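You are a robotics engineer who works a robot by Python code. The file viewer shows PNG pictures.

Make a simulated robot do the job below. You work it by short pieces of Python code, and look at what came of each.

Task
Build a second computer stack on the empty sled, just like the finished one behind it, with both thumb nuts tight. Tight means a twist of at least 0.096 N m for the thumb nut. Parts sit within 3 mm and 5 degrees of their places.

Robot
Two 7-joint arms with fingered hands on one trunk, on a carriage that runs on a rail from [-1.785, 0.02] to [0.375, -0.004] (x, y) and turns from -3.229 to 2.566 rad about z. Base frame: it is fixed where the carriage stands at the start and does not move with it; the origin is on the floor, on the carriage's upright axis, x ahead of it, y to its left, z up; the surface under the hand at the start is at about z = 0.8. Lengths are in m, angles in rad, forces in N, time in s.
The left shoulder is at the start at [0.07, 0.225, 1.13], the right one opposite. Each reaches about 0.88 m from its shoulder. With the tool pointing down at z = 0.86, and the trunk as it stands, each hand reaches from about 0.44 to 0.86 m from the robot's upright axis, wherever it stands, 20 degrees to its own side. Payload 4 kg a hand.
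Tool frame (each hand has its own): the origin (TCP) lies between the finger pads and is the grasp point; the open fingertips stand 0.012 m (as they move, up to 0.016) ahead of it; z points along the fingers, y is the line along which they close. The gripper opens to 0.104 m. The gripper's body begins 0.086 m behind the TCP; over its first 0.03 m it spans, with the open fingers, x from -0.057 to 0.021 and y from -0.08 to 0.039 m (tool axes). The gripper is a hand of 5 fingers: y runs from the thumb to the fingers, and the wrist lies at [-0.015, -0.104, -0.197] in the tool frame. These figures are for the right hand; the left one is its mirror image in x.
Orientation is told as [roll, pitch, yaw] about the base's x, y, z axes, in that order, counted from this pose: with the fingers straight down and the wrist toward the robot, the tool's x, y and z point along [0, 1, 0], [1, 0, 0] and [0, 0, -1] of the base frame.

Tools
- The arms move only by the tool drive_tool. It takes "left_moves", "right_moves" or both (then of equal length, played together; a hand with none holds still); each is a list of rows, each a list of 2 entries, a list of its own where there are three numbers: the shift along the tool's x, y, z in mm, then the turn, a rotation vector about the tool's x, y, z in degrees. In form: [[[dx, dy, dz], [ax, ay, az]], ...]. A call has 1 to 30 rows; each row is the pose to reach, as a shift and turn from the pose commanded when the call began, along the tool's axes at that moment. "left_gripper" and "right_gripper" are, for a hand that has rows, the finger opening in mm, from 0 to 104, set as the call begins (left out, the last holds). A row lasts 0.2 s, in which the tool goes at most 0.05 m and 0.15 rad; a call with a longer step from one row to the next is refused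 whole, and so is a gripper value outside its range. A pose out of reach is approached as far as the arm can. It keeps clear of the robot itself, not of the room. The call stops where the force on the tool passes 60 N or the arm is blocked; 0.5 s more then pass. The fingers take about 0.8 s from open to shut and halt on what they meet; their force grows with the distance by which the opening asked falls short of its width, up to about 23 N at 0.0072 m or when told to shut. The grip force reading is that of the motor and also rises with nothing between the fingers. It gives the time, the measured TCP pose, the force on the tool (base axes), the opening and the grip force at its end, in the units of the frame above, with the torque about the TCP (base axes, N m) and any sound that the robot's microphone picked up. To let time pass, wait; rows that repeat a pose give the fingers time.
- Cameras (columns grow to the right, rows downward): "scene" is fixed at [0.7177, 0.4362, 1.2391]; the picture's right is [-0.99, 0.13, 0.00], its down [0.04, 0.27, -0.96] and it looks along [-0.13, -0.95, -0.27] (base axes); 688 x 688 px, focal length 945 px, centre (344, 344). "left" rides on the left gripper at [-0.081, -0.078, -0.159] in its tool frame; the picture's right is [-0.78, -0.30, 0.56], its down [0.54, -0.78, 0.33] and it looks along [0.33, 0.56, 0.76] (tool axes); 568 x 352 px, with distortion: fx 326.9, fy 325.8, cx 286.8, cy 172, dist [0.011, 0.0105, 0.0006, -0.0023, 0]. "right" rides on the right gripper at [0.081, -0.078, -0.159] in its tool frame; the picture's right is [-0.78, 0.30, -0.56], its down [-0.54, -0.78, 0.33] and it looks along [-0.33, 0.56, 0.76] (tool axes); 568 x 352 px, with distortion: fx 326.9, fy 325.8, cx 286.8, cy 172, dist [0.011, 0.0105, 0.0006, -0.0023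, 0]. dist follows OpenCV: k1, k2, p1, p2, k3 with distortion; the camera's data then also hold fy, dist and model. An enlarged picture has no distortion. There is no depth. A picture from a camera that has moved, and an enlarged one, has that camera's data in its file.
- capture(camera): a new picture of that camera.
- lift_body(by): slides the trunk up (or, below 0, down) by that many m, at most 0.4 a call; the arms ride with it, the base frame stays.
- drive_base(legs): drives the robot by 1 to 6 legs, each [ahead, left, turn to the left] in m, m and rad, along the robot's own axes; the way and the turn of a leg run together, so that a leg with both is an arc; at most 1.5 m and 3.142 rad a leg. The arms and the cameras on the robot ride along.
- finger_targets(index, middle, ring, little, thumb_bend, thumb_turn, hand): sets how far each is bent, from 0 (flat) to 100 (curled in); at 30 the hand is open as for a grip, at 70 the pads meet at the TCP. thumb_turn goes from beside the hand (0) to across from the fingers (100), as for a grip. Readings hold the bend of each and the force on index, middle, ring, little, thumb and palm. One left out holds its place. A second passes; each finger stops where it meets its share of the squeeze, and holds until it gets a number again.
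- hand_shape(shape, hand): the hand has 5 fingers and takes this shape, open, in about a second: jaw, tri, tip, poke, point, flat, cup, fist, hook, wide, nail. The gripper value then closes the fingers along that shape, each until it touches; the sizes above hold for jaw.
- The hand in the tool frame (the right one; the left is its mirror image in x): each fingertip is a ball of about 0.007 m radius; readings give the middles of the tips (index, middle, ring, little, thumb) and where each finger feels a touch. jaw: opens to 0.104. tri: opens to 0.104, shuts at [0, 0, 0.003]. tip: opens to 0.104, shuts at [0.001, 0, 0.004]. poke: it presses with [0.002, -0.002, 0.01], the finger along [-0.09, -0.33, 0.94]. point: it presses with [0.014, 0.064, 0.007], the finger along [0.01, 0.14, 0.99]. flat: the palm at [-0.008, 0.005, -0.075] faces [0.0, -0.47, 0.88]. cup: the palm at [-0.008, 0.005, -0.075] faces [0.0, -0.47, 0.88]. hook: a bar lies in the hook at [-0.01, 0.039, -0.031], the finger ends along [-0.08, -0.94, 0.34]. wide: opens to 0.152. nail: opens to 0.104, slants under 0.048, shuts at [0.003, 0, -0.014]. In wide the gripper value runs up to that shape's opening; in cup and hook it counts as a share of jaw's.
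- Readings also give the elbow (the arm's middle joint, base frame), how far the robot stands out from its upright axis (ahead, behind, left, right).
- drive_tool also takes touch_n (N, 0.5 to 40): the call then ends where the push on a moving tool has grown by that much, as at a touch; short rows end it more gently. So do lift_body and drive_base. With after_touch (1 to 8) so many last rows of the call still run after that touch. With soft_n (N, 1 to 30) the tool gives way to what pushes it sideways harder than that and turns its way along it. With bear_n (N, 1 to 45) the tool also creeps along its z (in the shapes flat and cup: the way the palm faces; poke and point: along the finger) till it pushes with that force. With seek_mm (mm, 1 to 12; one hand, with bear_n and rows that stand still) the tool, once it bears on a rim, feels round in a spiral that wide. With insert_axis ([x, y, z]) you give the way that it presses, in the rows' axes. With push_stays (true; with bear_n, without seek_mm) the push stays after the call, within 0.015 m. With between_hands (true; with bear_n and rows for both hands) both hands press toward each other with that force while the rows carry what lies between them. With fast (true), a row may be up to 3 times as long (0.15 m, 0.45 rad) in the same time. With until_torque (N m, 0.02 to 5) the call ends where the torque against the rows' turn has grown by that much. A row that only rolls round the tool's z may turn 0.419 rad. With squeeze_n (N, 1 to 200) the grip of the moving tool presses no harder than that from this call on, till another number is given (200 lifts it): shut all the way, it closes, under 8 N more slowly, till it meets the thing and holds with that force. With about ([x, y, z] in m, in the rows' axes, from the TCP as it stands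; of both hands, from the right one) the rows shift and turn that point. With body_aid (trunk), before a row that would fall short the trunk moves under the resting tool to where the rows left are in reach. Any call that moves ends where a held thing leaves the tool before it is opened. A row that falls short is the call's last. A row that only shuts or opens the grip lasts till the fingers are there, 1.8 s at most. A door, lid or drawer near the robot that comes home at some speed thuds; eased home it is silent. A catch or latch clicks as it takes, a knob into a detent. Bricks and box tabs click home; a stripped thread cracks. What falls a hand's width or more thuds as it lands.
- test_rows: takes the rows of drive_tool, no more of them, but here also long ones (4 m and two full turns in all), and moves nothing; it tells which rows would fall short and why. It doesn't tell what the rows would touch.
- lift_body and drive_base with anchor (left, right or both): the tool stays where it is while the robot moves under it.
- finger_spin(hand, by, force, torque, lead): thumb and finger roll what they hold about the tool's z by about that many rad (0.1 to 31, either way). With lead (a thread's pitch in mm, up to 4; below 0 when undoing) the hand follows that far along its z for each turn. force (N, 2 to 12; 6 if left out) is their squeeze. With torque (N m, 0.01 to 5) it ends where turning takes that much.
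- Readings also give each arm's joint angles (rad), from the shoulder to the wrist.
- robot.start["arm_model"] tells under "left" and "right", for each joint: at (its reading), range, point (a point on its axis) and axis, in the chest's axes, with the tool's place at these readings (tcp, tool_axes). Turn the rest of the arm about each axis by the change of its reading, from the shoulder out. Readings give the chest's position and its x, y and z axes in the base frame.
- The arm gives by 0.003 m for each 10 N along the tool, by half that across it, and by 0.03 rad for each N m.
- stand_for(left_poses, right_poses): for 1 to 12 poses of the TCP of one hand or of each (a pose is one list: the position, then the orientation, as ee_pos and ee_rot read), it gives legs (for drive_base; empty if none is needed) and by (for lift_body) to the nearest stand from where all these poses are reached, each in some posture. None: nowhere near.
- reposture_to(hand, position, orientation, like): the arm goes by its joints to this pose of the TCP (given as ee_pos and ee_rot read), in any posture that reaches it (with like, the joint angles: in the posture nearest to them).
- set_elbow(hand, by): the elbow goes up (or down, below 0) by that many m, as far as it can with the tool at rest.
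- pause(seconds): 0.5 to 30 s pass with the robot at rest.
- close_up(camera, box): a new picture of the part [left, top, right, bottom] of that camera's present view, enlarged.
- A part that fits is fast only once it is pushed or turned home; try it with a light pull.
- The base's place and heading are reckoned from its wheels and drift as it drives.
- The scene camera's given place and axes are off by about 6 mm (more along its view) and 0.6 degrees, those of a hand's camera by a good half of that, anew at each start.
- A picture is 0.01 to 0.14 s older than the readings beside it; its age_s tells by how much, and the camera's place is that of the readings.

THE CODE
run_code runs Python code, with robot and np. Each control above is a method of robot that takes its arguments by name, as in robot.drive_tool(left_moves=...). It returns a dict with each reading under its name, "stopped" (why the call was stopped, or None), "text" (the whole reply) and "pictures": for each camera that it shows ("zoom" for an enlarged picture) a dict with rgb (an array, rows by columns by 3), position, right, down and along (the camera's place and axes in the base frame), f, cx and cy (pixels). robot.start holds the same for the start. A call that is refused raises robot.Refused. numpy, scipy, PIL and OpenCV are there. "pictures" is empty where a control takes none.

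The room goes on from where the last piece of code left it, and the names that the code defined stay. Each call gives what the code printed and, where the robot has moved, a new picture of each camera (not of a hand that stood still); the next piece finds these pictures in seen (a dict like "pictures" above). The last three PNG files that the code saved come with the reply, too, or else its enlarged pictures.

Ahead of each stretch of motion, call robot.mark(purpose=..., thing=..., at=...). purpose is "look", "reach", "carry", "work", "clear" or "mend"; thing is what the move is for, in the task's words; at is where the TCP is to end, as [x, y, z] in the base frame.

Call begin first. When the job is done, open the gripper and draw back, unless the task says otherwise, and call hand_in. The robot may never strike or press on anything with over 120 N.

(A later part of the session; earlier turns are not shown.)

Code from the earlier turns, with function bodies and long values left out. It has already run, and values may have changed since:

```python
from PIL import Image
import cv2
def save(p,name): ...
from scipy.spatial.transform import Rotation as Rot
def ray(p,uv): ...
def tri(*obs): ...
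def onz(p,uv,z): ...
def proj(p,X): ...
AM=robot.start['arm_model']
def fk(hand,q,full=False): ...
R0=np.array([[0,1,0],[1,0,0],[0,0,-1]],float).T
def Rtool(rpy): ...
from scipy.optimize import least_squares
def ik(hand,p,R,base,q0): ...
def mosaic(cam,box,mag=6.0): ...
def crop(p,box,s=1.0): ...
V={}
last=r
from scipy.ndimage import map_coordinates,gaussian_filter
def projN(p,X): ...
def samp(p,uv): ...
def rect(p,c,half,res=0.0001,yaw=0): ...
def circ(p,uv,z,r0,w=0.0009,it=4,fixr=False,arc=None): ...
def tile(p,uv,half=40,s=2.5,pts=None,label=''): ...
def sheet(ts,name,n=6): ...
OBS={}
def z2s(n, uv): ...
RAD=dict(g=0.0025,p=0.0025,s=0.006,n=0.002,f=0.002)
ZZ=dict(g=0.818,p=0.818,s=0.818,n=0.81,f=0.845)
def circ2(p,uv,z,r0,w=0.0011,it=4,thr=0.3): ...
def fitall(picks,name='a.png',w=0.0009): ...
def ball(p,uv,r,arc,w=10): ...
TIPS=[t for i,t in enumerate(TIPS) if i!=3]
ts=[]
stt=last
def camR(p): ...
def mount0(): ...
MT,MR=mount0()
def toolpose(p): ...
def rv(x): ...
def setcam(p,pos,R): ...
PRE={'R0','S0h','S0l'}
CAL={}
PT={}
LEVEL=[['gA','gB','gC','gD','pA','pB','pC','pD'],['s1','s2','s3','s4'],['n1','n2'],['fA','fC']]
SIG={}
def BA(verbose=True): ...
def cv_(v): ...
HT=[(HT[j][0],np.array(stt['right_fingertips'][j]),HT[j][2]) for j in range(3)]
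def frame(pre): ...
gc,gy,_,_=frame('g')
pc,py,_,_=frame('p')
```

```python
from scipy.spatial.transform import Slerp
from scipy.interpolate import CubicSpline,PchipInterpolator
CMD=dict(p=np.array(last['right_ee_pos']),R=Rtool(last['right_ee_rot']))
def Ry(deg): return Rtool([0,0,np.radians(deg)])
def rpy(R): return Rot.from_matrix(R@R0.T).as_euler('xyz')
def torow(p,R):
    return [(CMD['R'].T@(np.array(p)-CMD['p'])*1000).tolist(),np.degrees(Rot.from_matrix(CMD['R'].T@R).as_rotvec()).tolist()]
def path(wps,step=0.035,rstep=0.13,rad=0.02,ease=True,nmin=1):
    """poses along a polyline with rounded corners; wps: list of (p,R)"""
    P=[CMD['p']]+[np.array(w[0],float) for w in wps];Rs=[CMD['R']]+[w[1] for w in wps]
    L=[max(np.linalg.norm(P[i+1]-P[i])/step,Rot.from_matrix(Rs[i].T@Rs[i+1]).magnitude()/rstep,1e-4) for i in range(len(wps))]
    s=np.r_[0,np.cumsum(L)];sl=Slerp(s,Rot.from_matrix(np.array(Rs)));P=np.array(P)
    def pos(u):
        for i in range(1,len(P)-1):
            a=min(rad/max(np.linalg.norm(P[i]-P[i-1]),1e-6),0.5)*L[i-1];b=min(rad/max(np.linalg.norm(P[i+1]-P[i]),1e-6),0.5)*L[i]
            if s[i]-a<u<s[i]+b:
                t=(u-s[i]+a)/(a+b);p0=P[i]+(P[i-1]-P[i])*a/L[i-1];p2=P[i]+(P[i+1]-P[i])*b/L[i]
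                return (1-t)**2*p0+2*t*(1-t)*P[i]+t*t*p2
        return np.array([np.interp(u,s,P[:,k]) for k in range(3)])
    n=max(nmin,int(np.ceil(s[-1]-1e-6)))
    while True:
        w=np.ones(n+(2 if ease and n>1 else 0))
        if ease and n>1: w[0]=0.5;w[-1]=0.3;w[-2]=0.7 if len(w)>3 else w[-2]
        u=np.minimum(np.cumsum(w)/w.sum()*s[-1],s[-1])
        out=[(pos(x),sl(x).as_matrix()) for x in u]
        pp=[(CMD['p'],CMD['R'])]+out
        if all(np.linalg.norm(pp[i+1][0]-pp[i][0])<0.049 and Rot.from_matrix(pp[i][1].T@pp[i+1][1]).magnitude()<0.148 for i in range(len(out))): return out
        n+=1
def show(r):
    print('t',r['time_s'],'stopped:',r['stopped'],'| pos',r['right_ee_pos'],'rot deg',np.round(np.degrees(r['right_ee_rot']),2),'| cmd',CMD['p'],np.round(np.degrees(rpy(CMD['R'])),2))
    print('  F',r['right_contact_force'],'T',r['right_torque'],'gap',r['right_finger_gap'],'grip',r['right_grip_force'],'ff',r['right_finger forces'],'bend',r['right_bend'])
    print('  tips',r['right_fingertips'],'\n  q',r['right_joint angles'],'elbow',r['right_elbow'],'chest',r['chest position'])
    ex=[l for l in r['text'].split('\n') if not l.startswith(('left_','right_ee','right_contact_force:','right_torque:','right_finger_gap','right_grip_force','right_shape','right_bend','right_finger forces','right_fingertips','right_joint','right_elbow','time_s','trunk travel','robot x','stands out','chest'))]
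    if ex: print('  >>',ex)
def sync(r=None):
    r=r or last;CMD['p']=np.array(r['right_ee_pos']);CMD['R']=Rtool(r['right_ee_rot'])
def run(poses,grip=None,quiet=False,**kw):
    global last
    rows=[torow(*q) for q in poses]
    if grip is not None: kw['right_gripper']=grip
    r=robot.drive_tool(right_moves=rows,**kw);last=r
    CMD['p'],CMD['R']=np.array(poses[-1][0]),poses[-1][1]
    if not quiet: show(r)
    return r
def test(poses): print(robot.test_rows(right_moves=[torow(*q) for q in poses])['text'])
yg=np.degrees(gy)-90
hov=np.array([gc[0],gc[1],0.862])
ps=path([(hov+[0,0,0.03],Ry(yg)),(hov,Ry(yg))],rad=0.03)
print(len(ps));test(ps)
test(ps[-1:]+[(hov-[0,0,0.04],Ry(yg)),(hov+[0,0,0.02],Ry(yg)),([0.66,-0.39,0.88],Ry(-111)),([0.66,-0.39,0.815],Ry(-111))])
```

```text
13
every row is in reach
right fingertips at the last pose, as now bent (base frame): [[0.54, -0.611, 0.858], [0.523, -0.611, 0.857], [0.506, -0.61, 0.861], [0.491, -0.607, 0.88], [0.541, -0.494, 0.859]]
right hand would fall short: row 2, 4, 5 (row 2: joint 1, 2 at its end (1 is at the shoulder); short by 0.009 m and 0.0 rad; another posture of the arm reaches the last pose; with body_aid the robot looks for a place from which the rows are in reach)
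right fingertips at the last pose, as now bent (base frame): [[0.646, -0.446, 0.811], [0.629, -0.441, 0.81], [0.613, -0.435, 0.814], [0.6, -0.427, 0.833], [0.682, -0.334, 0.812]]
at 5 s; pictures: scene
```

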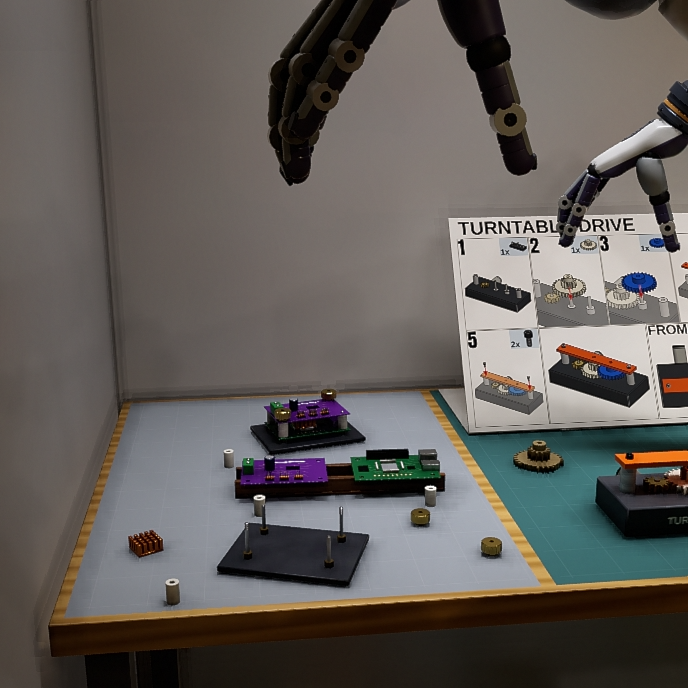

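```python
def basep(st=None):
    st=st or last;c=st['chest position'];return (c[0],c[1],st['robot x, y, heading'][2],c[2])
def fkw(q,hand='right'):
    b=basep();Rb=rv([0,0,b[2]]);t,R,pts,axs=fk(hand,q,True);o=np.array([b[0],b[1],b[3]])
    return Rb@t+o,Rb@R,pts@Rb.T+o
def ikz(p,R,ez,q0,hand='right'):
    rg=np.array(AM[hand]['range'])
    def f(q):
        t,Rt,pts=fkw(q,hand);return np.r_[(t-p)*100,Rot.from_matrix(Rt@R.T).as_rotvec()*30,(pts[3][2]-ez)*10]
    s=least_squares(f,np.clip(q0,rg[:,0]+1e-3,rg[:,1]-1e-3),bounds=(rg[:,0],rg[:,1]));t,Rt,pts=fkw(s.x,hand)
    return s.x,round(np.linalg.norm(t-p)*1000,1),round(np.min(np.minimum(s.x-rg[:,0],rg[:,1]-s.x)),2),np.round(pts[3],3)
q0=np.array([1.3,0.7,-1.6,1.7,0.8,-1.6,2.0])
for nm,p,y in [('hov',hov,yg),('grasp',hov-[0,0,0.04],yg),('sledup',[0.66,-0.39,0.87],-111),('sled',[0.66,-0.39,0.815],-111)]:
    for ez in (0.98,1.02,1.06,1.10,1.14,1.18): print(nm,ez,*ikz(np.array(p),Ry(y),ez,q0))
qn=np.array(last['right_joint angles'])
qt=ikz(hov+[0,0,0.01],Ry(yg),1.10,q0)[0]
for t in np.linspace(0,1,11):
    a,b,c=fkw(qn+(qt-qn)*t);print(round(t,1),a,np.round(np.degrees(rpy(b))),c[3])
```

```text
hov 0.98 [ 0.9266  0.7329 -0.9119  1.787   0.478  -2.0071  1.7071] 0.1 0.0 [ 0.226 -0.528  0.983]
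hov 1.02 [ 1.0757  0.7991 -1.1245  1.787   0.6264 -1.9374  1.8306] 0.0 0.07 [ 0.224 -0.544  1.02 ]
hov 1.06 [ 1.2548  0.8404 -1.3671  1.7871  0.7637 -1.85    1.9409] 0.0 0.16 [ 0.225 -0.555  1.06 ]
hov 1.1 [ 1.444   0.8503 -1.6177  1.7871  0.8847 -1.7522  2.0338] 0.0 0.25 [ 0.23 -0.56  1.1 ]
hov 1.14 [ 1.6308  0.8287 -1.8663  1.7872  0.9952 -1.6441  2.1133] 0.0 0.36 [ 0.238 -0.559  1.14 ]
hov 1.18 [ 1.8033  0.7758 -2.1038  1.7872  1.0999 -1.5241  2.1825] 0.0 0.46 [ 0.249 -0.552  1.18 ]
grasp 0.98 [ 0.9103  0.7503 -1.0061  1.7533  0.4843 -1.9109  1.7784] 0.0 0.1 [ 0.22  -0.528  0.98 ]
grasp 1.02 [ 1.0815  0.8084 -1.247   1.7533  0.6332 -1.8352  1.9051] 0.0 0.17 [ 0.222 -0.545  1.02 ]
grasp 1.06 [ 1.2679  0.8339 -1.4993  1.7533  0.7633 -1.747   2.0125] 0.0 0.26 [ 0.228 -0.555  1.06 ]
grasp 1.1 [ 1.458   0.8267 -1.7543  1.7534  0.8807 -1.6475  2.1057] 0.0 0.36 [ 0.238 -0.558  1.1  ]
grasp 1.14 [ 1.6387  0.787  -2.0021  1.7534  0.9904 -1.5358  2.188 ] 0.0 0.47 [ 0.251 -0.556  1.14 ]
grasp 1.18 [ 1.8005  0.7145 -2.2366  1.7534  1.0973 -1.409   2.2621] 0.0 0.33 [ 0.268 -0.546  1.18 ]
sledup 0.98 [ 1.4598  0.2246 -1.6004  1.3243  1.0822 -2.0071  2.4467] 1.2 0.0 [ 0.406 -0.447  1.093]
sledup 1.02 [ 1.462   0.2242 -1.6028  1.3243  1.0852 -2.0071  2.4479] 0.8 0.0 [ 0.406 -0.447  1.094]
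sledup 1.06 [ 1.4642  0.2237 -1.6052  1.3244  1.0882 -2.0071  2.449 ] 0.4 0.0 [ 0.407 -0.447  1.095]
sledup 1.1 [ 1.4814  0.2226 -1.6307  1.3245  1.1134 -1.993   2.4578] 0.0 0.01 [ 0.407 -0.447  1.1  ]
sledup 1.14 [ 1.6123  0.2018 -1.833   1.3245  1.3005 -1.8646  2.51  ] 0.0 0.14 [ 0.413 -0.442  1.14 ]
sledup 1.18 [ 1.742   0.1528 -2.0403  1.3245  1.4843 -1.7221  2.5363] 0.0 0.29 [ 0.419 -0.428  1.18 ]
sled 0.98 [ 1.2841  0.2057 -1.4916  1.2742  0.8778 -2.0071  2.4007] 0.7 0.0 [ 0.401 -0.436  1.037]
sled 1.02 [ 1.2869  0.2056 -1.495   1.2745  0.8819 -2.0071  2.4026] 0.2 0.0 [ 0.401 -0.436  1.038]
sled 1.06 [ 1.3602  0.2067 -1.6111  1.2746  0.9994 -1.9467  2.4514] 0.0 0.06 [ 0.405 -0.439  1.06 ]
sled 1.1 [ 1.4931  0.1874 -1.8238  1.2746  1.2009 -1.8222  2.5179] 0.0 0.18 [ 0.414 -0.438  1.1  ]
sled 1.14 [ 1.6234  0.1388 -2.0398  1.2747  1.3968 -1.682   2.5577] 0.0 0.33 [ 0.424 -0.426  1.14 ]
sled 1.18 [ 1.7524  0.0537 -2.2707  1.2747  1.6089 -1.5191  2.5687] 0.0 0.29 [ 0.436 -0.402  1.18 ]
0.0 [ 0.2721 -0.5917  1.0689] [  0.   0. -30.] [-0.0188 -0.5069  1.0145]
0.1 [ 0.3069 -0.5868  1.0388] [  8.   5. -36.] [ 0.0033 -0.5136  1.002 ]
0.2 [ 0.3447 -0.577   1.0111] [ 13.  10. -41.] [ 0.0284 -0.5209  0.9933]
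0.3 [ 0.3833 -0.5632  0.986 ] [ 15.  15. -46.] [ 0.0557 -0.5284  0.9891]
0.4 [ 0.4206 -0.5469  0.9629] [ 16.  20. -51.] [ 0.0842 -0.5359  0.9898]
0.5 [ 0.4546 -0.5304  0.9416] [ 14.  23. -57.] [ 0.1131 -0.5429  0.9958]
0.6 [ 0.4835 -0.5167  0.9215] [ 10.  24. -64.] [ 0.1414 -0.5491  1.007 ]
0.7 [ 0.5064 -0.5092  0.9029] [  5.  22. -72.] [ 0.1679 -0.5543  1.0235]
0.8 [ 0.5229 -0.5111  0.8868] [  2.  17. -80.] [ 0.1919 -0.558   1.0448]
0.9 [ 0.5329 -0.5252  0.8755] [ -0.   9. -87.] [ 0.2125 -0.5602  1.0705]
1.0 [ 0.5364 -0.5528  0.872 ] [  0.   0. -93.] [ 0.2289 -0.5606  1.1   ]
at 5 s; pictures: none, as the robot has not moved
```

```python
hov=np.array([gc[0],gc[1],0.868])
qt=ikz(hov,Ry(yg),1.19,q0)[0];print(qt)
robot.mark(purpose='reach',thing='green board',at=[float(gc[0]),float(gc[1]),0.824])
r=robot.hand_shape(shape='tri',hand='right');last=r;show(r)
r=robot.reposture_to(hand='right',position=hov.tolist(),orientation=[0,0,float(np.radians(yg))],like=qt.tolist());last=r
CMD['p']=hov.copy();CMD['R']=Ry(yg);show(r)
```

```text
[ 1.8438  0.7659 -2.1415  1.791   1.1268 -1.5087  2.1868]
t 6.0 stopped: None | pos [0.2702, -0.5926, 1.0696] rot deg [  0.     0.   -29.97] | cmd [ 0.2704 -0.5924  1.0696] [  0.     0.   -29.97]
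  F [0.3, -1.0, -0.3] T [0.04, 0.02, 0.0] gap 0.1019 grip 0.1 ff [0.0, 0.1, 0.0, 0.1, 0.0, 0.0] bend [31.0, 30.0, 93.0, 92.0, 30.0, 97.0]
  tips [[0.0098, 0.058, 0.0029], [-0.0087, 0.0588, 0.0033], [-0.0253, -0.0083, -0.0524], [-0.0374, -0.0078, -0.0544], [0.0004, -0.0591, 0.0019]] 
  q [-0.138, 1.173, 0.986, 2.15, 1.421, -1.855, 0.246] elbow [-0.0176, -0.5055, 1.0167] chest [0.1959, -0.0022, 1.1312]
t 11.7 stopped: None | pos [0.5355, -0.5528, 0.8676] rot deg [ -0.23  -0.23 -93.22] | cmd [ 0.5364 -0.5528  0.868 ] [  0.     0.   -93.24]
  F [-0.4, -0.2, 0.2] T [-0.03, -0.01, -0.02] gap 0.1019 grip 0.1 ff [0.0, 0.0, 0.0, 0.0, 0.1, 0.1] bend [31.0, 30.0, 95.0, 96.0, 30.0, 97.0]
  tips [[0.0098, 0.058, 0.0029], [-0.0087, 0.0588, 0.0033], [-0.0251, -0.0064, -0.0549], [-0.0363, -0.008, -0.0623], [-0.0002, -0.0602, 0.0018]] 
  q [1.831, 0.768, -2.124, 1.792, 1.119, -1.522, 2.185] elbow [0.2494, -0.5499, 1.1891] chest [0.1964, -0.0022, 1.1309]
at 12 s; pictures: scene, right
```

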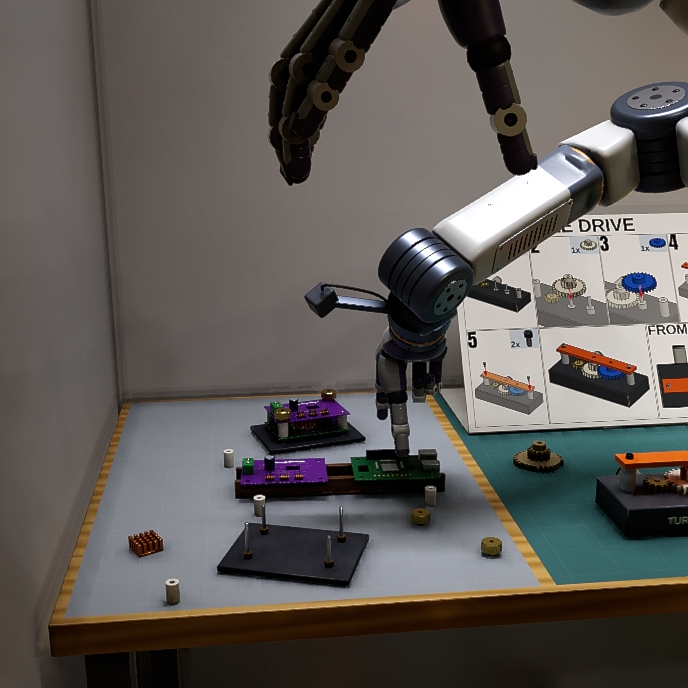

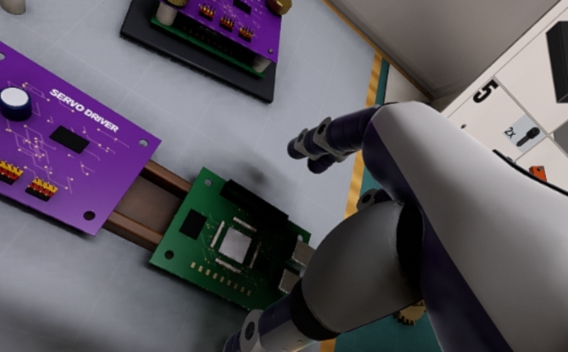

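```python
def view(name,box,mag=6.0):
    V[name]=mosaic('right',box,mag);V[name]['st']=last;return V[name]
def auto(v,keys,name='a.png'):
    c=cv_(v);pk={}
    for k in keys:
        uv=projN(c,PT[k]);h,w=V[v]['rgb'].shape[:2]
        if 10<uv[0]<w-10 and 10<uv[1]<h-10: pk[k]=uv
    ts=[]
    for k,uv in pk.items():
        try:
            if k[0] in 'gp' and c['cam']!='scene': u,cc,r,E=circ2(c,uv,PT[k][2],0.0026,w=0.0014,it=5)
            else: u,cc,r,E=circ(c,uv,PT[k][2],dict(RAD,n=0.0022,f=0.0022)[k[0]],w=0.0012,it=5)
        except Exception as e: print('fail',k);continue
        OBS[v,k]=u;hf=int(max(40,1.4*np.abs(E-u).max()))
        ts.append(cv2.resize(tile(V[v],u,half=hf,s=100/hf,pts=E,label=f'{v} {k} r{r*1000:.2f}'),(200,200)))
        print(k,(cc-PT[k])*1000,round(r*1000,2))
    sheet(ts,name)
view('R2',[0,0,340,330],4.0)
auto('R2',['gA','gB','pB','pC','pD'])
V['S2']=mosaic('scene',[340,370,455,485]);V['S2']['st']=last
save(V['S2'],'b.png')
R=Rtool(last['right_ee_rot']);print([projN(cv_('S2'),np.array(last['right_ee_pos'])+R@np.array(t)) for t in last['right_fingertips']])
```

```text
gA [0.0437 0.2355 0.    ] 2.54
gB [0.1075 0.2409 0.    ] 2.6
pB [0.0077 0.5893 0.    ] 2.54
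pC [0.0647 0.4108 0.    ] 2.52
pD [-0.0143  0.334   0.    ] 2.47
[array([247.4728, 266.7866]), array([339.5966, 264.1767]), array([472.9029,  83.4566]), array([534.7709,  46.0485]), array([375.4044, 482.8416])]
at 12 s; pictures: a.png, b.png
```

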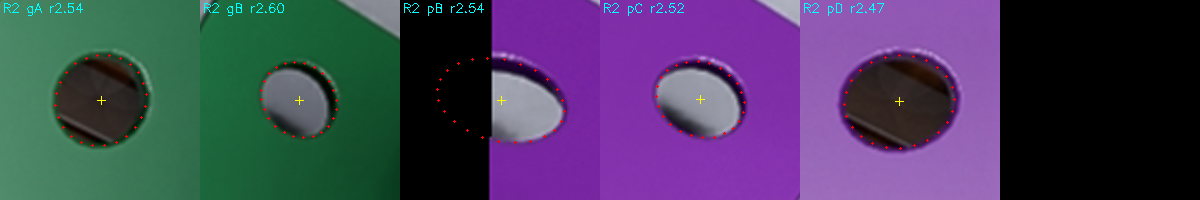

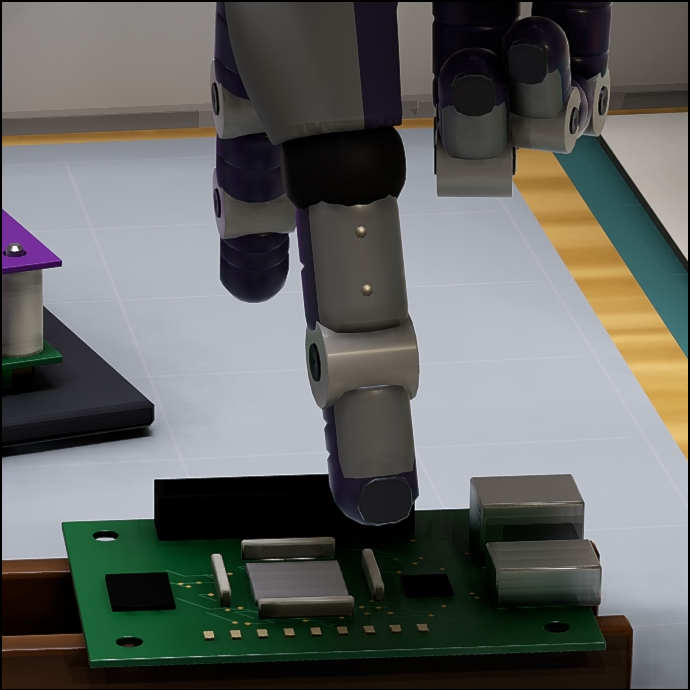

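```python
del OBS['R2','pB']
R=Rtool(last['right_ee_rot'])
for i,uv in ((0,(254,268)),(4,(373,480))): TIPS.append(('S2',np.array(last['right_ee_pos'])+R@np.array(last['right_fingertips'][i]),np.array(uv,float)))
BA(False);gc,gy,a,b=frame('g');print(gc,np.degrees(gy),a,b,CAL['M'][0])
yg=np.degrees(gy)-90
gp=np.array([gc[0],gc[1],gc[2]+0.0048])
robot.mark(purpose='reach',thing='green board',at=gp.tolist())
r=run(path([(gp,Ry(yg))],step=0.012),grip=80)
```

```text
[ 0.5367 -0.5526  0.8218] -3.227366664554771 0.08012807916467188 0.052144274488900896 [ 0.0783 -0.073  -0.1496]
t 13.2 stopped: None | pos [0.5359, -0.5503, 0.8262] rot deg [ -0.23  -0.23 -93.22] | cmd [ 0.5367 -0.5526  0.8266] [  0.     0.   -93.23]
  F [0.3, -0.4, -0.6] T [0.01, -0.01, 0.01] gap 0.0799 grip 0.1 ff [0.0, 0.1, 0.1, 0.0, 0.0, 0.0] bend [39.0, 39.0, 95.0, 96.0, 40.0, 99.0]
  tips [[0.0091, 0.046, 0.0043], [-0.0086, 0.0477, 0.0045], [-0.0251, -0.0064, -0.0549], [-0.0363, -0.008, -0.0623], [0.0, -0.0482, 0.003]] 
  q [1.751, 0.74, -2.152, 1.759, 1.065, -1.466, 2.238] elbow [0.2623, -0.5488, 1.1679] chest [0.197, -0.0022, 1.1324]
  >> ["right joints allow a turn about the tool's z of: [1.396, -1.396]"]
at 13 s; pictures: scene, right
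```

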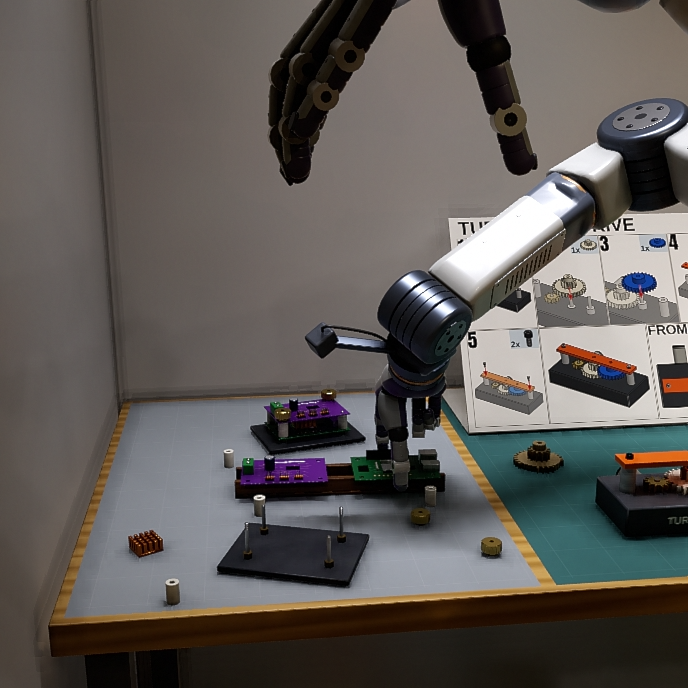

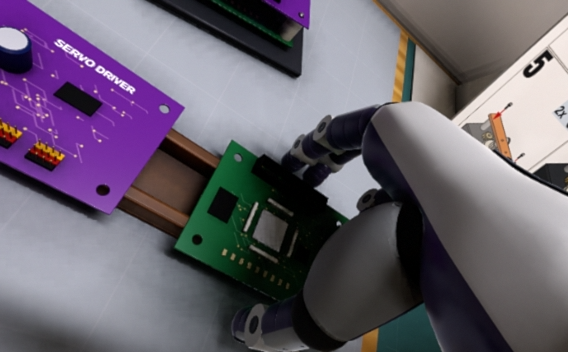

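```python
view('R3',[60,80,360,352],4.0)
auto('R3',['gA','gB','pC','pD'])
BA(False);t,R=CAL['T']['R3'];print('tool',t,np.degrees(rpy(R)));print(frame('g'))
V['S3']=mosaic('scene',[340,400,455,515]);V['S3']['st']=last
save(V['S3'],'b.png');save(V['R3'],'c.png')
print([projN(cv_('S3'),t+R@np.array(x)) for x in last['right_fingertips']])
```

```text
gA [-0.0547  0.8973  0.    ] 2.55
gB [-0.0121  0.8107  0.    ] 2.62
pC [0.0853 0.9363 0.    ] 2.55
pD [0.0471 0.9684 0.    ] 2.5
tool [ 0.5356 -0.5505  0.8262] [ -0.2168  -0.1917 -93.256 ]
(array([ 0.5367, -0.5523,  0.8219]), np.float64(-0.05577812141081483), np.float64(0.08009577665696703), np.float64(0.05212301881639818))
[array([259.2585, 314.2098]), array([346.9486, 308.7562]), array([472.4346, 117.5345]), array([533.7591,  81.0585]), array([365.6776, 500.0876])]
at 13 s; pictures: a.png, b.png, c.png
```

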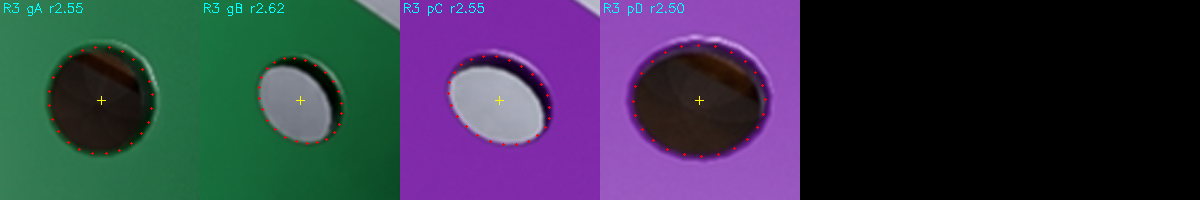

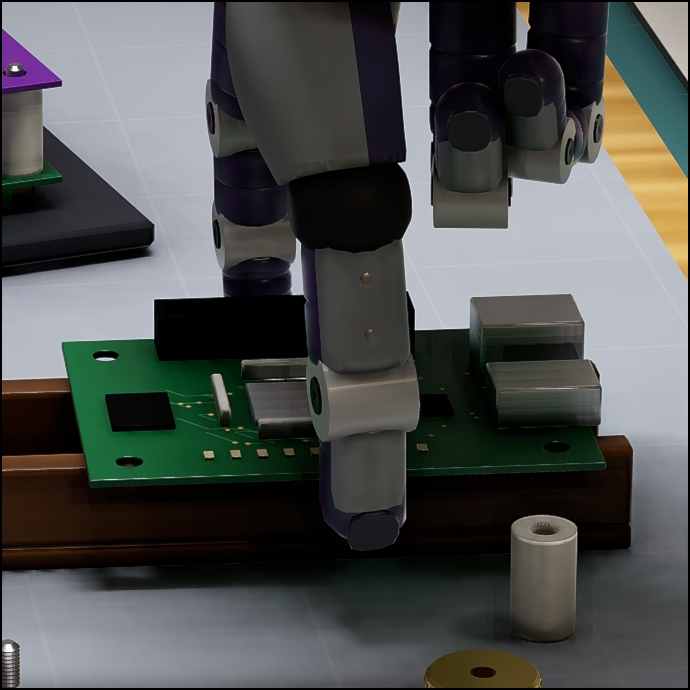

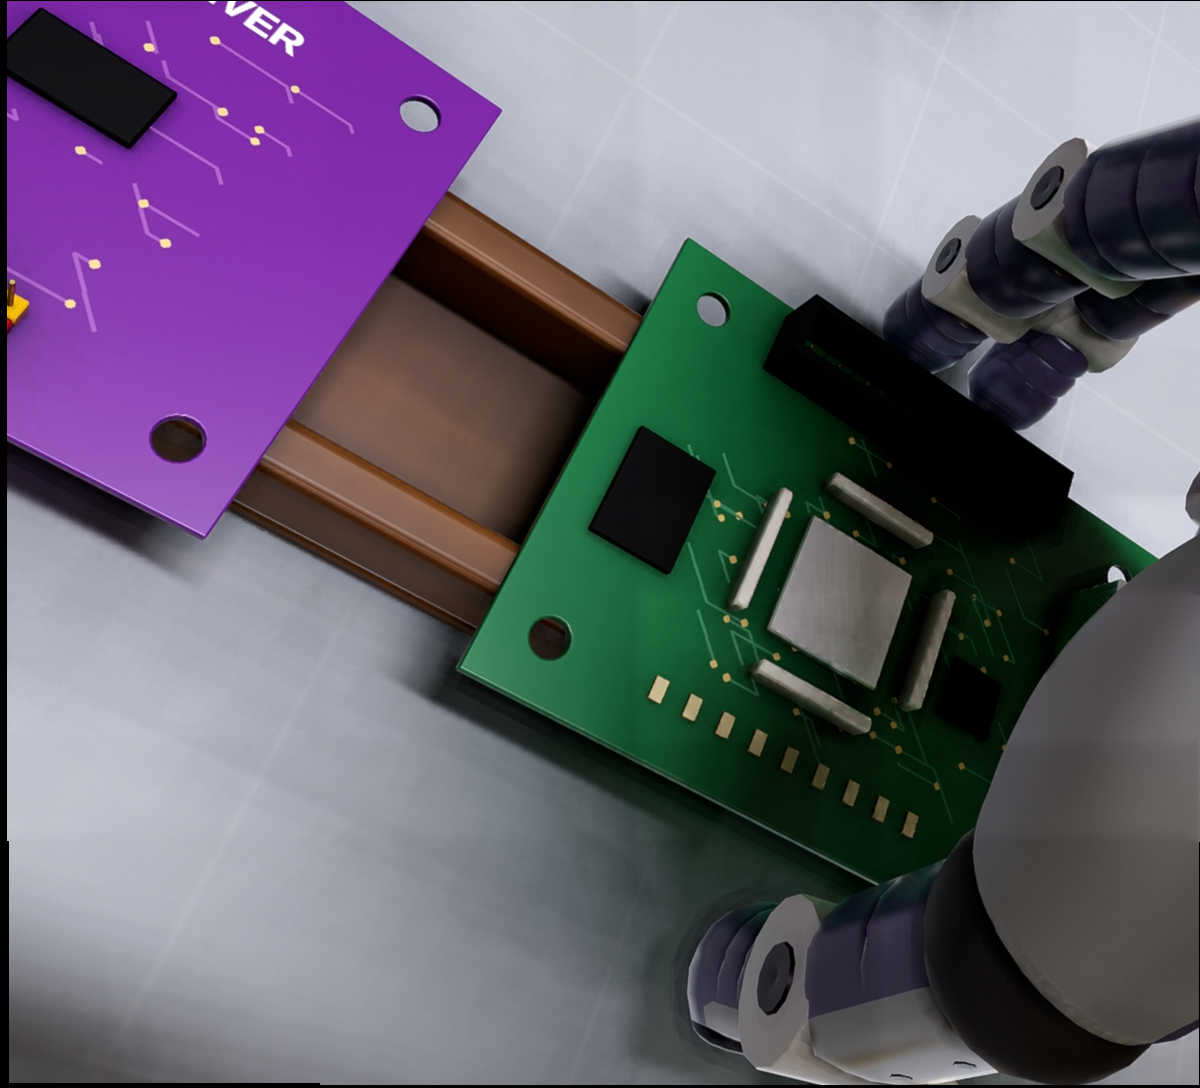

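```python
r=run([(CMD['p']+[0.0005,-0.0015,-0.0022],CMD['R'])])
robot.mark(purpose='reach',thing='green board',at=CMD['p'].tolist())
r=run([(CMD['p'],CMD['R'])],grip=0,squeeze_n=12)
```

```text
t 14.1 stopped: None | pos [0.5371, -0.5538, 0.8244] rot deg [ -0.23  -0.23 -93.22] | cmd [ 0.5372 -0.5541  0.8244] [  0.     0.   -93.23]
  F [-0.2, -0.6, 0.6] T [0.02, 0.02, 0.0] gap 0.0798 grip 0.2 ff [0.1, 0.1, 0.0, 0.0, 0.0, 0.0] bend [39.0, 39.0, 95.0, 96.0, 40.0, 99.0]
  tips [[0.0091, 0.046, 0.0043], [-0.0086, 0.0477, 0.0045], [-0.0251, -0.0064, -0.0549], [-0.0363, -0.008, -0.0623], [0.0, -0.0482, 0.003]] 
  q [1.745, 0.742, -2.152, 1.751, 1.061, -1.461, 2.234] elbow [0.2595, -0.548, 1.1675] chest [0.1969, -0.0022, 1.1324]
  >> ["right joints allow a turn about the tool's z of: [1.396, -1.396]"]
t 15.2 stopped: None | pos [0.5372, -0.5537, 0.8245] rot deg [ -0.23  -0.23 -93.22] | cmd [ 0.5372 -0.5541  0.8244] [  0.     0.   -93.23]
  F [-0.6, 0.2, 0.4] T [0.01, 0.03, -0.03] gap 0.0642 grip 11.7 ff [2.0, 3.5, 0.0, 0.1, 5.4, 0.0] bend [44.0, 45.0, 95.0, 97.0, 46.0, 99.0]
  tips [[0.009, 0.0402, 0.005], [-0.009, 0.0399, 0.0044], [-0.0253, -0.0072, -0.0561], [-0.0359, -0.0078, -0.0638], [-0.0003, -0.0386, 0.003]] 
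  q [1.745, 0.742, -2.152, 1.751, 1.061, -1.461, 2.234] elbow [0.2595, -0.548, 1.1675] chest [0.197, -0.0022, 1.1324]
  >> ['right_mean force: [0.03, 0.06, -0.12]', 'right_touch: [[0.0091, 0.0355, 0.0024], [-0.0091, 0.0354, 0.003], -, -, [-0.0001, -0.0328, 0.0034]]', "right joints allow a turn about the tool's z of: [1.396, -1.396]"]
at 15 s; pictures: scene, right
```

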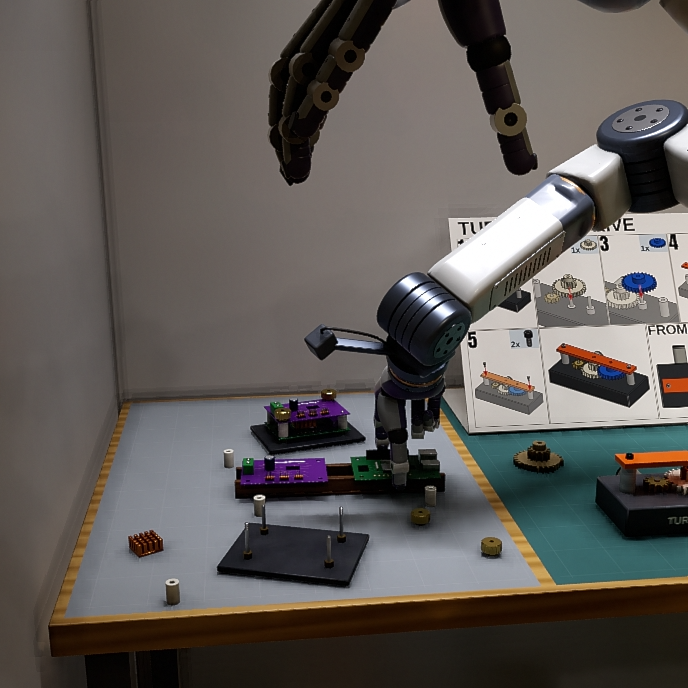

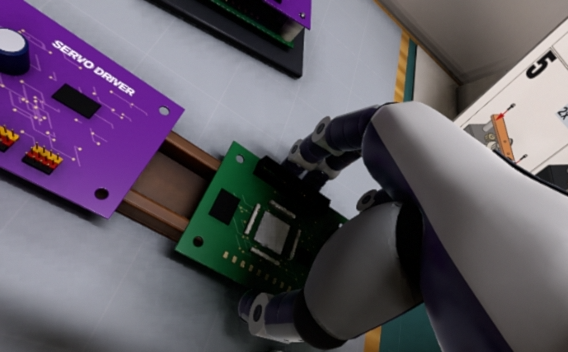

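```python
def axis_fit(p,xy,z0,z1,r0,w=0.0012,it=3):
    """lateral place of a vertical cylinder's axis in view p: returns (normal n, offset n.xy, radius)"""
    c=np.array([xy[0],xy[1],0.]);
    for k in range(it):
        v=c-p['position'];n=np.array([-v[1],v[0],0]);n/=np.linalg.norm(n)
        zs=np.linspace(z0,z1,25);e=[]
        for sg in(-1,1):
            ss=sg*r0+np.linspace(-w,w,81)
            X=c+ss[None,:,None]*n+zs[:,None,None]*np.array([0,0,1.])
            I=gaussian_filter(samp(p,projN(p,X)),(1,2,0),mode='nearest');G=np.linalg.norm(np.gradient(I,axis=1),axis=2)
            G=(G/(G.max(1,keepdims=True)+1)).mean(0);e.append(ss[G.argmax()])
        c=c+n*(e[0]+e[1])/2
    return n[:2],n[:2]@c[:2],(e[1]-e[0])/2
tipsS={k:z2s('sled',v) for k,v in dict(A=(148,314),B=(217,244),C=(531,251),D=(481,368)).items()}
tipsR=dict(A=(250+461,228),B=(250+580,401),C=(250+383,502),D=(250+232,340))
POST={};ts=[]
for k in 'ABCD':
    X,e=tri((cv_('S0'),tipsS[k]),(cv_('R0'),tipsR[k]))
    L=[axis_fit(cv_(v),X[:2],X[2]-0.012,X[2]-0.003,0.002) for v in('S0','R0')]
    xy=np.linalg.solve(np.array([l[0] for l in L]),[l[1] for l in L])
    POST[k]=np.r_[xy,X[2]];print(k,X,e,xy,[round(l[2]*1000,2) for l in L])
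    for v in('S0','R0'):
        c=cv_(v);th=np.linspace(0,2*np.pi,36)
        E=np.vstack([projN(c,np.stack([xy[0]+0.002*np.cos(th),xy[1]+0.002*np.sin(th),0*th+z],-1)) for z in (X[2]-0.0015,0.8125)])
        ts.append(tile(V[v],projN(c,np.r_[xy,0.826]),half=120,s=1.25,pts=E,label=k+v))
sheet(ts,'a.png',4)
for k in 'ABCD': PT['P'+k]=POST[k]
sc,sy,a,b=frame('P');print(sc,np.degrees(sy),a,b)
```

```text
A [ 0.7088 -0.385   0.8442] [0.2, 0.2] [ 0.7097 -0.3853] [np.float64(1.31), np.float64(1.9)]
B [ 0.6909 -0.4342  0.8385] [0.21, 0.21] [ 0.6912 -0.4342] [np.float64(1.91), np.float64(1.86)]
C [ 0.6158 -0.4065  0.8442] [0.19, 0.19] [ 0.6159 -0.4069] [np.float64(1.85), np.float64(1.64)]
D [ 0.6335 -0.3578  0.8387] [0.16, 0.16] [ 0.6334 -0.3577] [np.float64(1.49), np.float64(1.88)]
[ 0.6625 -0.396   0.8414] -19.930765116019295 0.08061850206657264 0.05220797179218573
at 15 s; pictures: a.png
```

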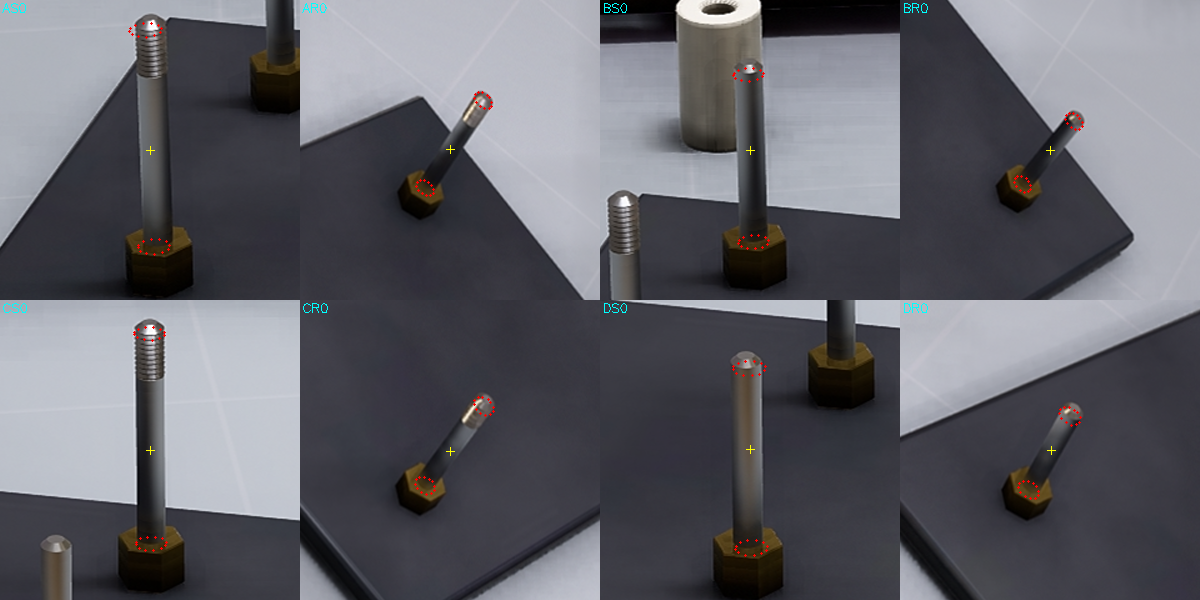

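```python
HOLE=dict(A=np.array([0.04,0.026,0]),B=np.array([0.04,-0.026,0]),C=np.array([-0.04,-0.026,0]),D=np.array([-0.04,0.026,0]))
for k in 'ABCD':
    OBS['S0','P'+k]=np.array(tipsS[k],float);OBS['R0','P'+k]=np.array(tipsR[k],float);SIG['P'+k]=0.25
BA(False)
sc,sy,a,b=frame('P');print(sc,np.degrees(sy),a,b)
ys=np.degrees(sy)-90
Rs=Ry(ys)
tg=np.array([sc[0],sc[1],0.8545])-Rs@np.array([-0.0005,0.0013,0])
p0=CMD['p'].copy()
ps=path([(p0+[0,0,0.05],CMD['R']),(np.r_[tg[:2],0.876],Rs),(tg,Rs)],step=0.022,rad=0.02)
print(len(ps));test(ps+[(tg-[0,0,0.04],Rs)])
robot.mark(purpose='carry',thing='green board',at=[float(tg[0]),float(tg[1]),0.818])
r=run(ps)
```

```text
[ 0.6623 -0.396   0.8414] -20.047170710336776 0.08004026115141089 0.052087075008936855
15
every row is in reach
right fingertips at the last pose, as now bent (base frame): [[0.658, -0.436, 0.811], [0.641, -0.429, 0.811], [0.642, -0.38, 0.871], [0.632, -0.375, 0.878], [0.677, -0.358, 0.812]]
t 16.5 stopped: stopped in row 5 (right hand): the held thing left the tool; the commanded pose is now the measured one | pos [0.5395, -0.5521, 0.8664] rot deg [  0.11  -0.17 -93.51] | cmd [ 0.6632 -0.3949  0.8545] [   0.      0.   -110.05]
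  F [-0.3, -0.1, 0.6] T [0.01, 0.01, -0.01] gap 0.0258 grip 11.6 ff [0.3, 0.1, 0.0, 0.0, 0.6, 0.0] bend [63.0, 65.0, 100.0, 100.0, 63.0, 100.0]
  tips [[0.0082, 0.0183, 0.0032], [-0.0092, 0.0161, 0.0018], [-0.0251, -0.0066, -0.0656], [-0.0366, -0.0068, -0.0691], [0.0007, -0.0074, -0.001]] 
  q [1.831, 0.754, -2.129, 1.78, 1.124, -1.517, 2.194] elbow [0.2549, -0.5514, 1.1831] chest [0.1957, -0.0029, 1.1293]
  >> ['right_touch: [[0.0092, 0.0109, 0.0009], -, -, -, [0.0, -0.0012, 0.0017]]', "right joints allow a turn about the tool's z of: [1.396, -1.571]", 'stopped in row 5 (right hand): the held thing left the tool; the commanded pose is now the measured one']
at 17 s; pictures: scene, right
```

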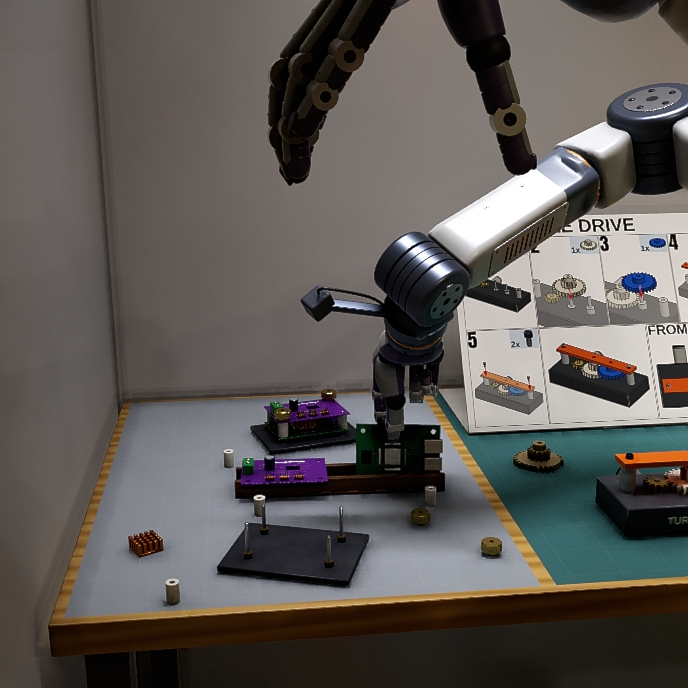

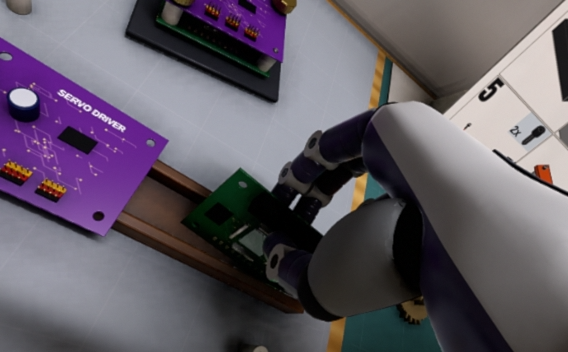

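```python
sync()
V['S4']=mosaic('scene',[335,390,460,515]);save(V['S4'],'a.png')
view('R4',[130,120,370,340],4.0);save(V['R4'],'b.png')
r=robot.pause(seconds=0.5);last=r;show(r)
```

```text
t 17.1 stopped: None | pos [0.5399, -0.5518, 0.8659] rot deg [  0.11  -0.17 -93.51] | cmd [ 0.5395 -0.5521  0.8664] [  0.11  -0.17 -93.51]
  F [0.2, 1.4, 0.6] T [0.03, 0.0, 0.06] gap 0.0198 grip 12.5 ff [2.5, 2.4, 0.0, 0.0, 5.2, 0.0] bend [65.0, 67.0, 100.0, 100.0, 65.0, 100.0]
  tips [[0.0082, 0.0147, 0.0032], [-0.0088, 0.0139, 0.002], [-0.0255, -0.0041, -0.0659], [-0.0366, -0.0061, -0.0706], [0.0007, -0.0065, -0.0002]] 
  q [1.831, 0.752, -2.128, 1.782, 1.126, -1.518, 2.194] elbow [0.2549, -0.5514, 1.1831] chest [0.1963, -0.0028, 1.1299]
  >> ['right_mean force: [0.01, -0.16, 0.92]', 'right_touch: [[0.0086, 0.0102, 0.0022], [-0.008, 0.0076, 0.0003], -, -, [0.0004, -0.0023, 0.0033]]']
at 17 s; pictures: scene, right, a.png, b.png
```

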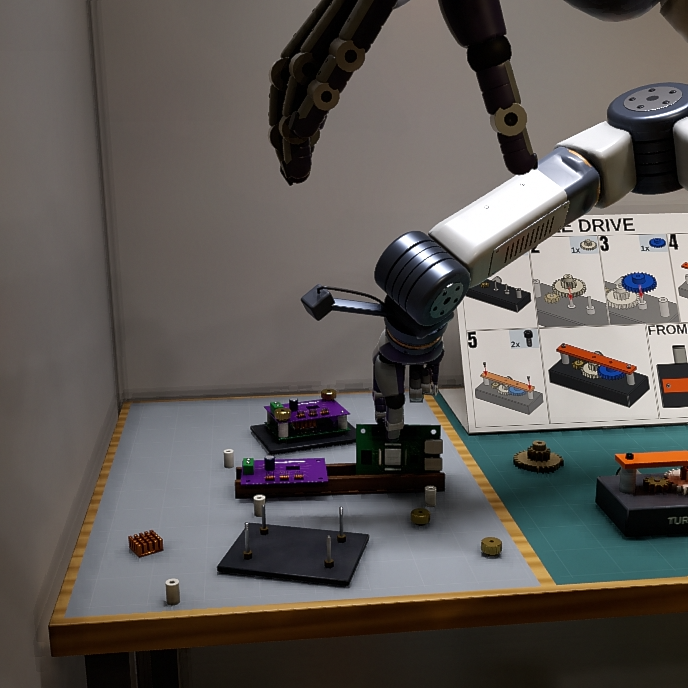

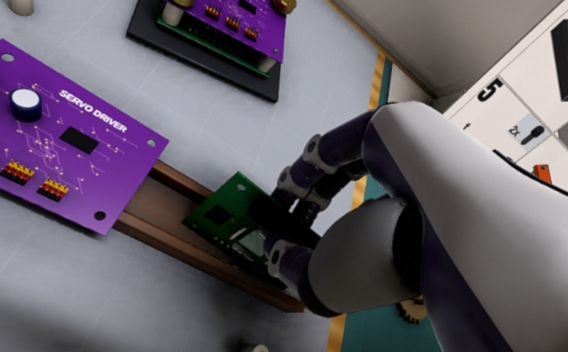

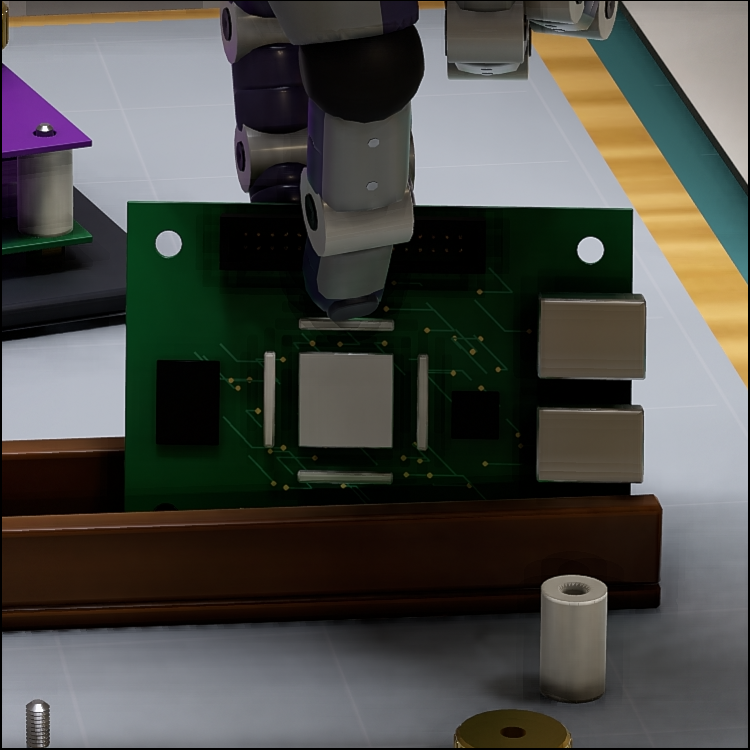

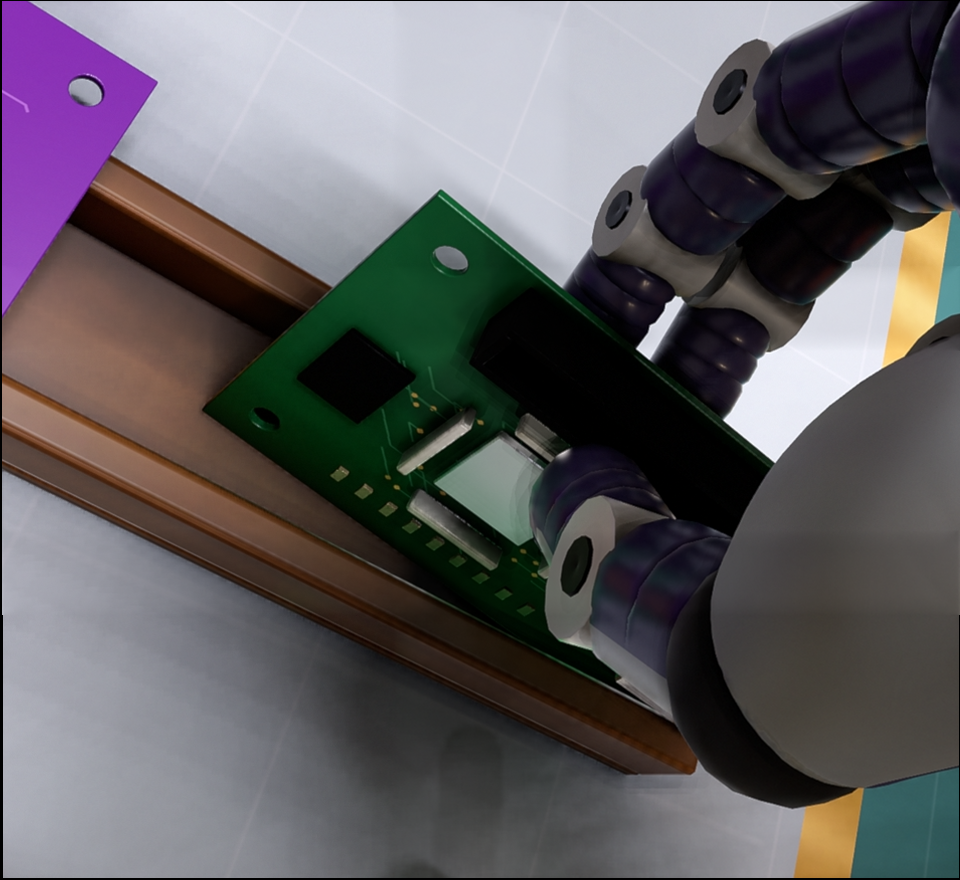

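```python
def circP(p,c,Rb,r0=0.00255,w=0.0012,it=4,mode='chroma'):
    """hole rim in a plane with axes Rb; returns pixel of centre"""
    th=np.linspace(0,2*np.pi,72,endpoint=False);D=np.cos(th)[:,None]*Rb[:,0]+np.sin(th)[:,None]*Rb[:,1];r=r0;c=np.array(c,float)
    for k in range(it):
        rr=np.linspace(r-w,r+w,61);I=samp(p,projN(p,c+rr[None,:,None]*D[:,None,:]));E=[]
        if mode=='chroma':
            ref=np.median(I[:,-4:].reshape(-1,3),0);rc=ref-ref.mean();A=((I-I.mean(2,keepdims=True))@rc)/(rc@rc)
            for i in range(len(th)):
                j=np.where(A[i]<0.55)[0]
                if len(j)==0 or j[-1]>=60: continue
                j=j[-1];t=(0.55-A[i,j])/(A[i,j+1]-A[i,j]);E.append((rr[j]+t*(rr[1]-rr[0]))*np.array([np.cos(th[i]),np.sin(th[i])]))
        else:
            G=np.linalg.norm(np.gradient(gaussian_filter(I,(0.6,1.5,0),mode='nearest'),axis=1),axis=2)
            E=rr[G.argmax(1)][:,None]*np.stack([np.cos(th),np.sin(th)],-1)
        E=np.array(E)*1000
        s=least_squares(lambda x:np.r_[np.hypot(E[:,0]-x[0],E[:,1]-x[1])-x[2],2*(x[2]-r0*1000)],[0,0,r*1000],loss='cauchy',f_scale=0.1)
        c=c+Rb[:,:2]@s.x[:2]/1000;r=s.x[2]/1000
    return projN(p,c),r,projN(p,c+r*D)
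def pnp(obs,c0,Rb0,prior=0.0):
    """obs: (cam, model point, uv)"""
    def f(x):
        Rb=rv(x[3:])@Rb0;c=c0+x[:3];res=[]
        for p,m,uv in obs:
            X=c+Rb@m;res+=list((projN(p,X)-uv)*((X-p['position'])@p['along'])/p['f']*1000)
        return np.r_[res,prior*x[3:5]]
    s=least_squares(f,np.zeros(6),x_scale=0.001)
    return c0+s.x[:3],rv(s.x[3:])@Rb0,np.round(s.fun,2)
def bpose(views,c,Rb,name='c.png',it=2):
    for _ in range(it):
        obs=[];ts=[]
        for p,ks in views:
            for k in ks:
                u,r,E=circP(p,c+Rb@HOLE[k],Rb);obs.append((p,HOLE[k],u));hf=int(max(30,1.5*np.abs(E-u).max()))
                ts.append(cv2.resize(tile(p,u,half=hf,s=100/hf,pts=E,label=f'{p["cam"]} {k} r{r*1000:.2f}'),(200,200)))
        c,Rb,e=pnp(obs,c,Rb)
    sheet(ts,name);print('board',c,np.degrees(Rot.from_matrix(Rb).as_euler('xyz')),'res',e)
    return c,Rb
V['S4']=mosaic('scene',[335,390,460,515]);save(V['S4'],'a.png')
view('R4',[130,120,370,340],4.0);save(V['R4'],'b.png')
```

```text
at 17 s; pictures: a.png, b.png
```

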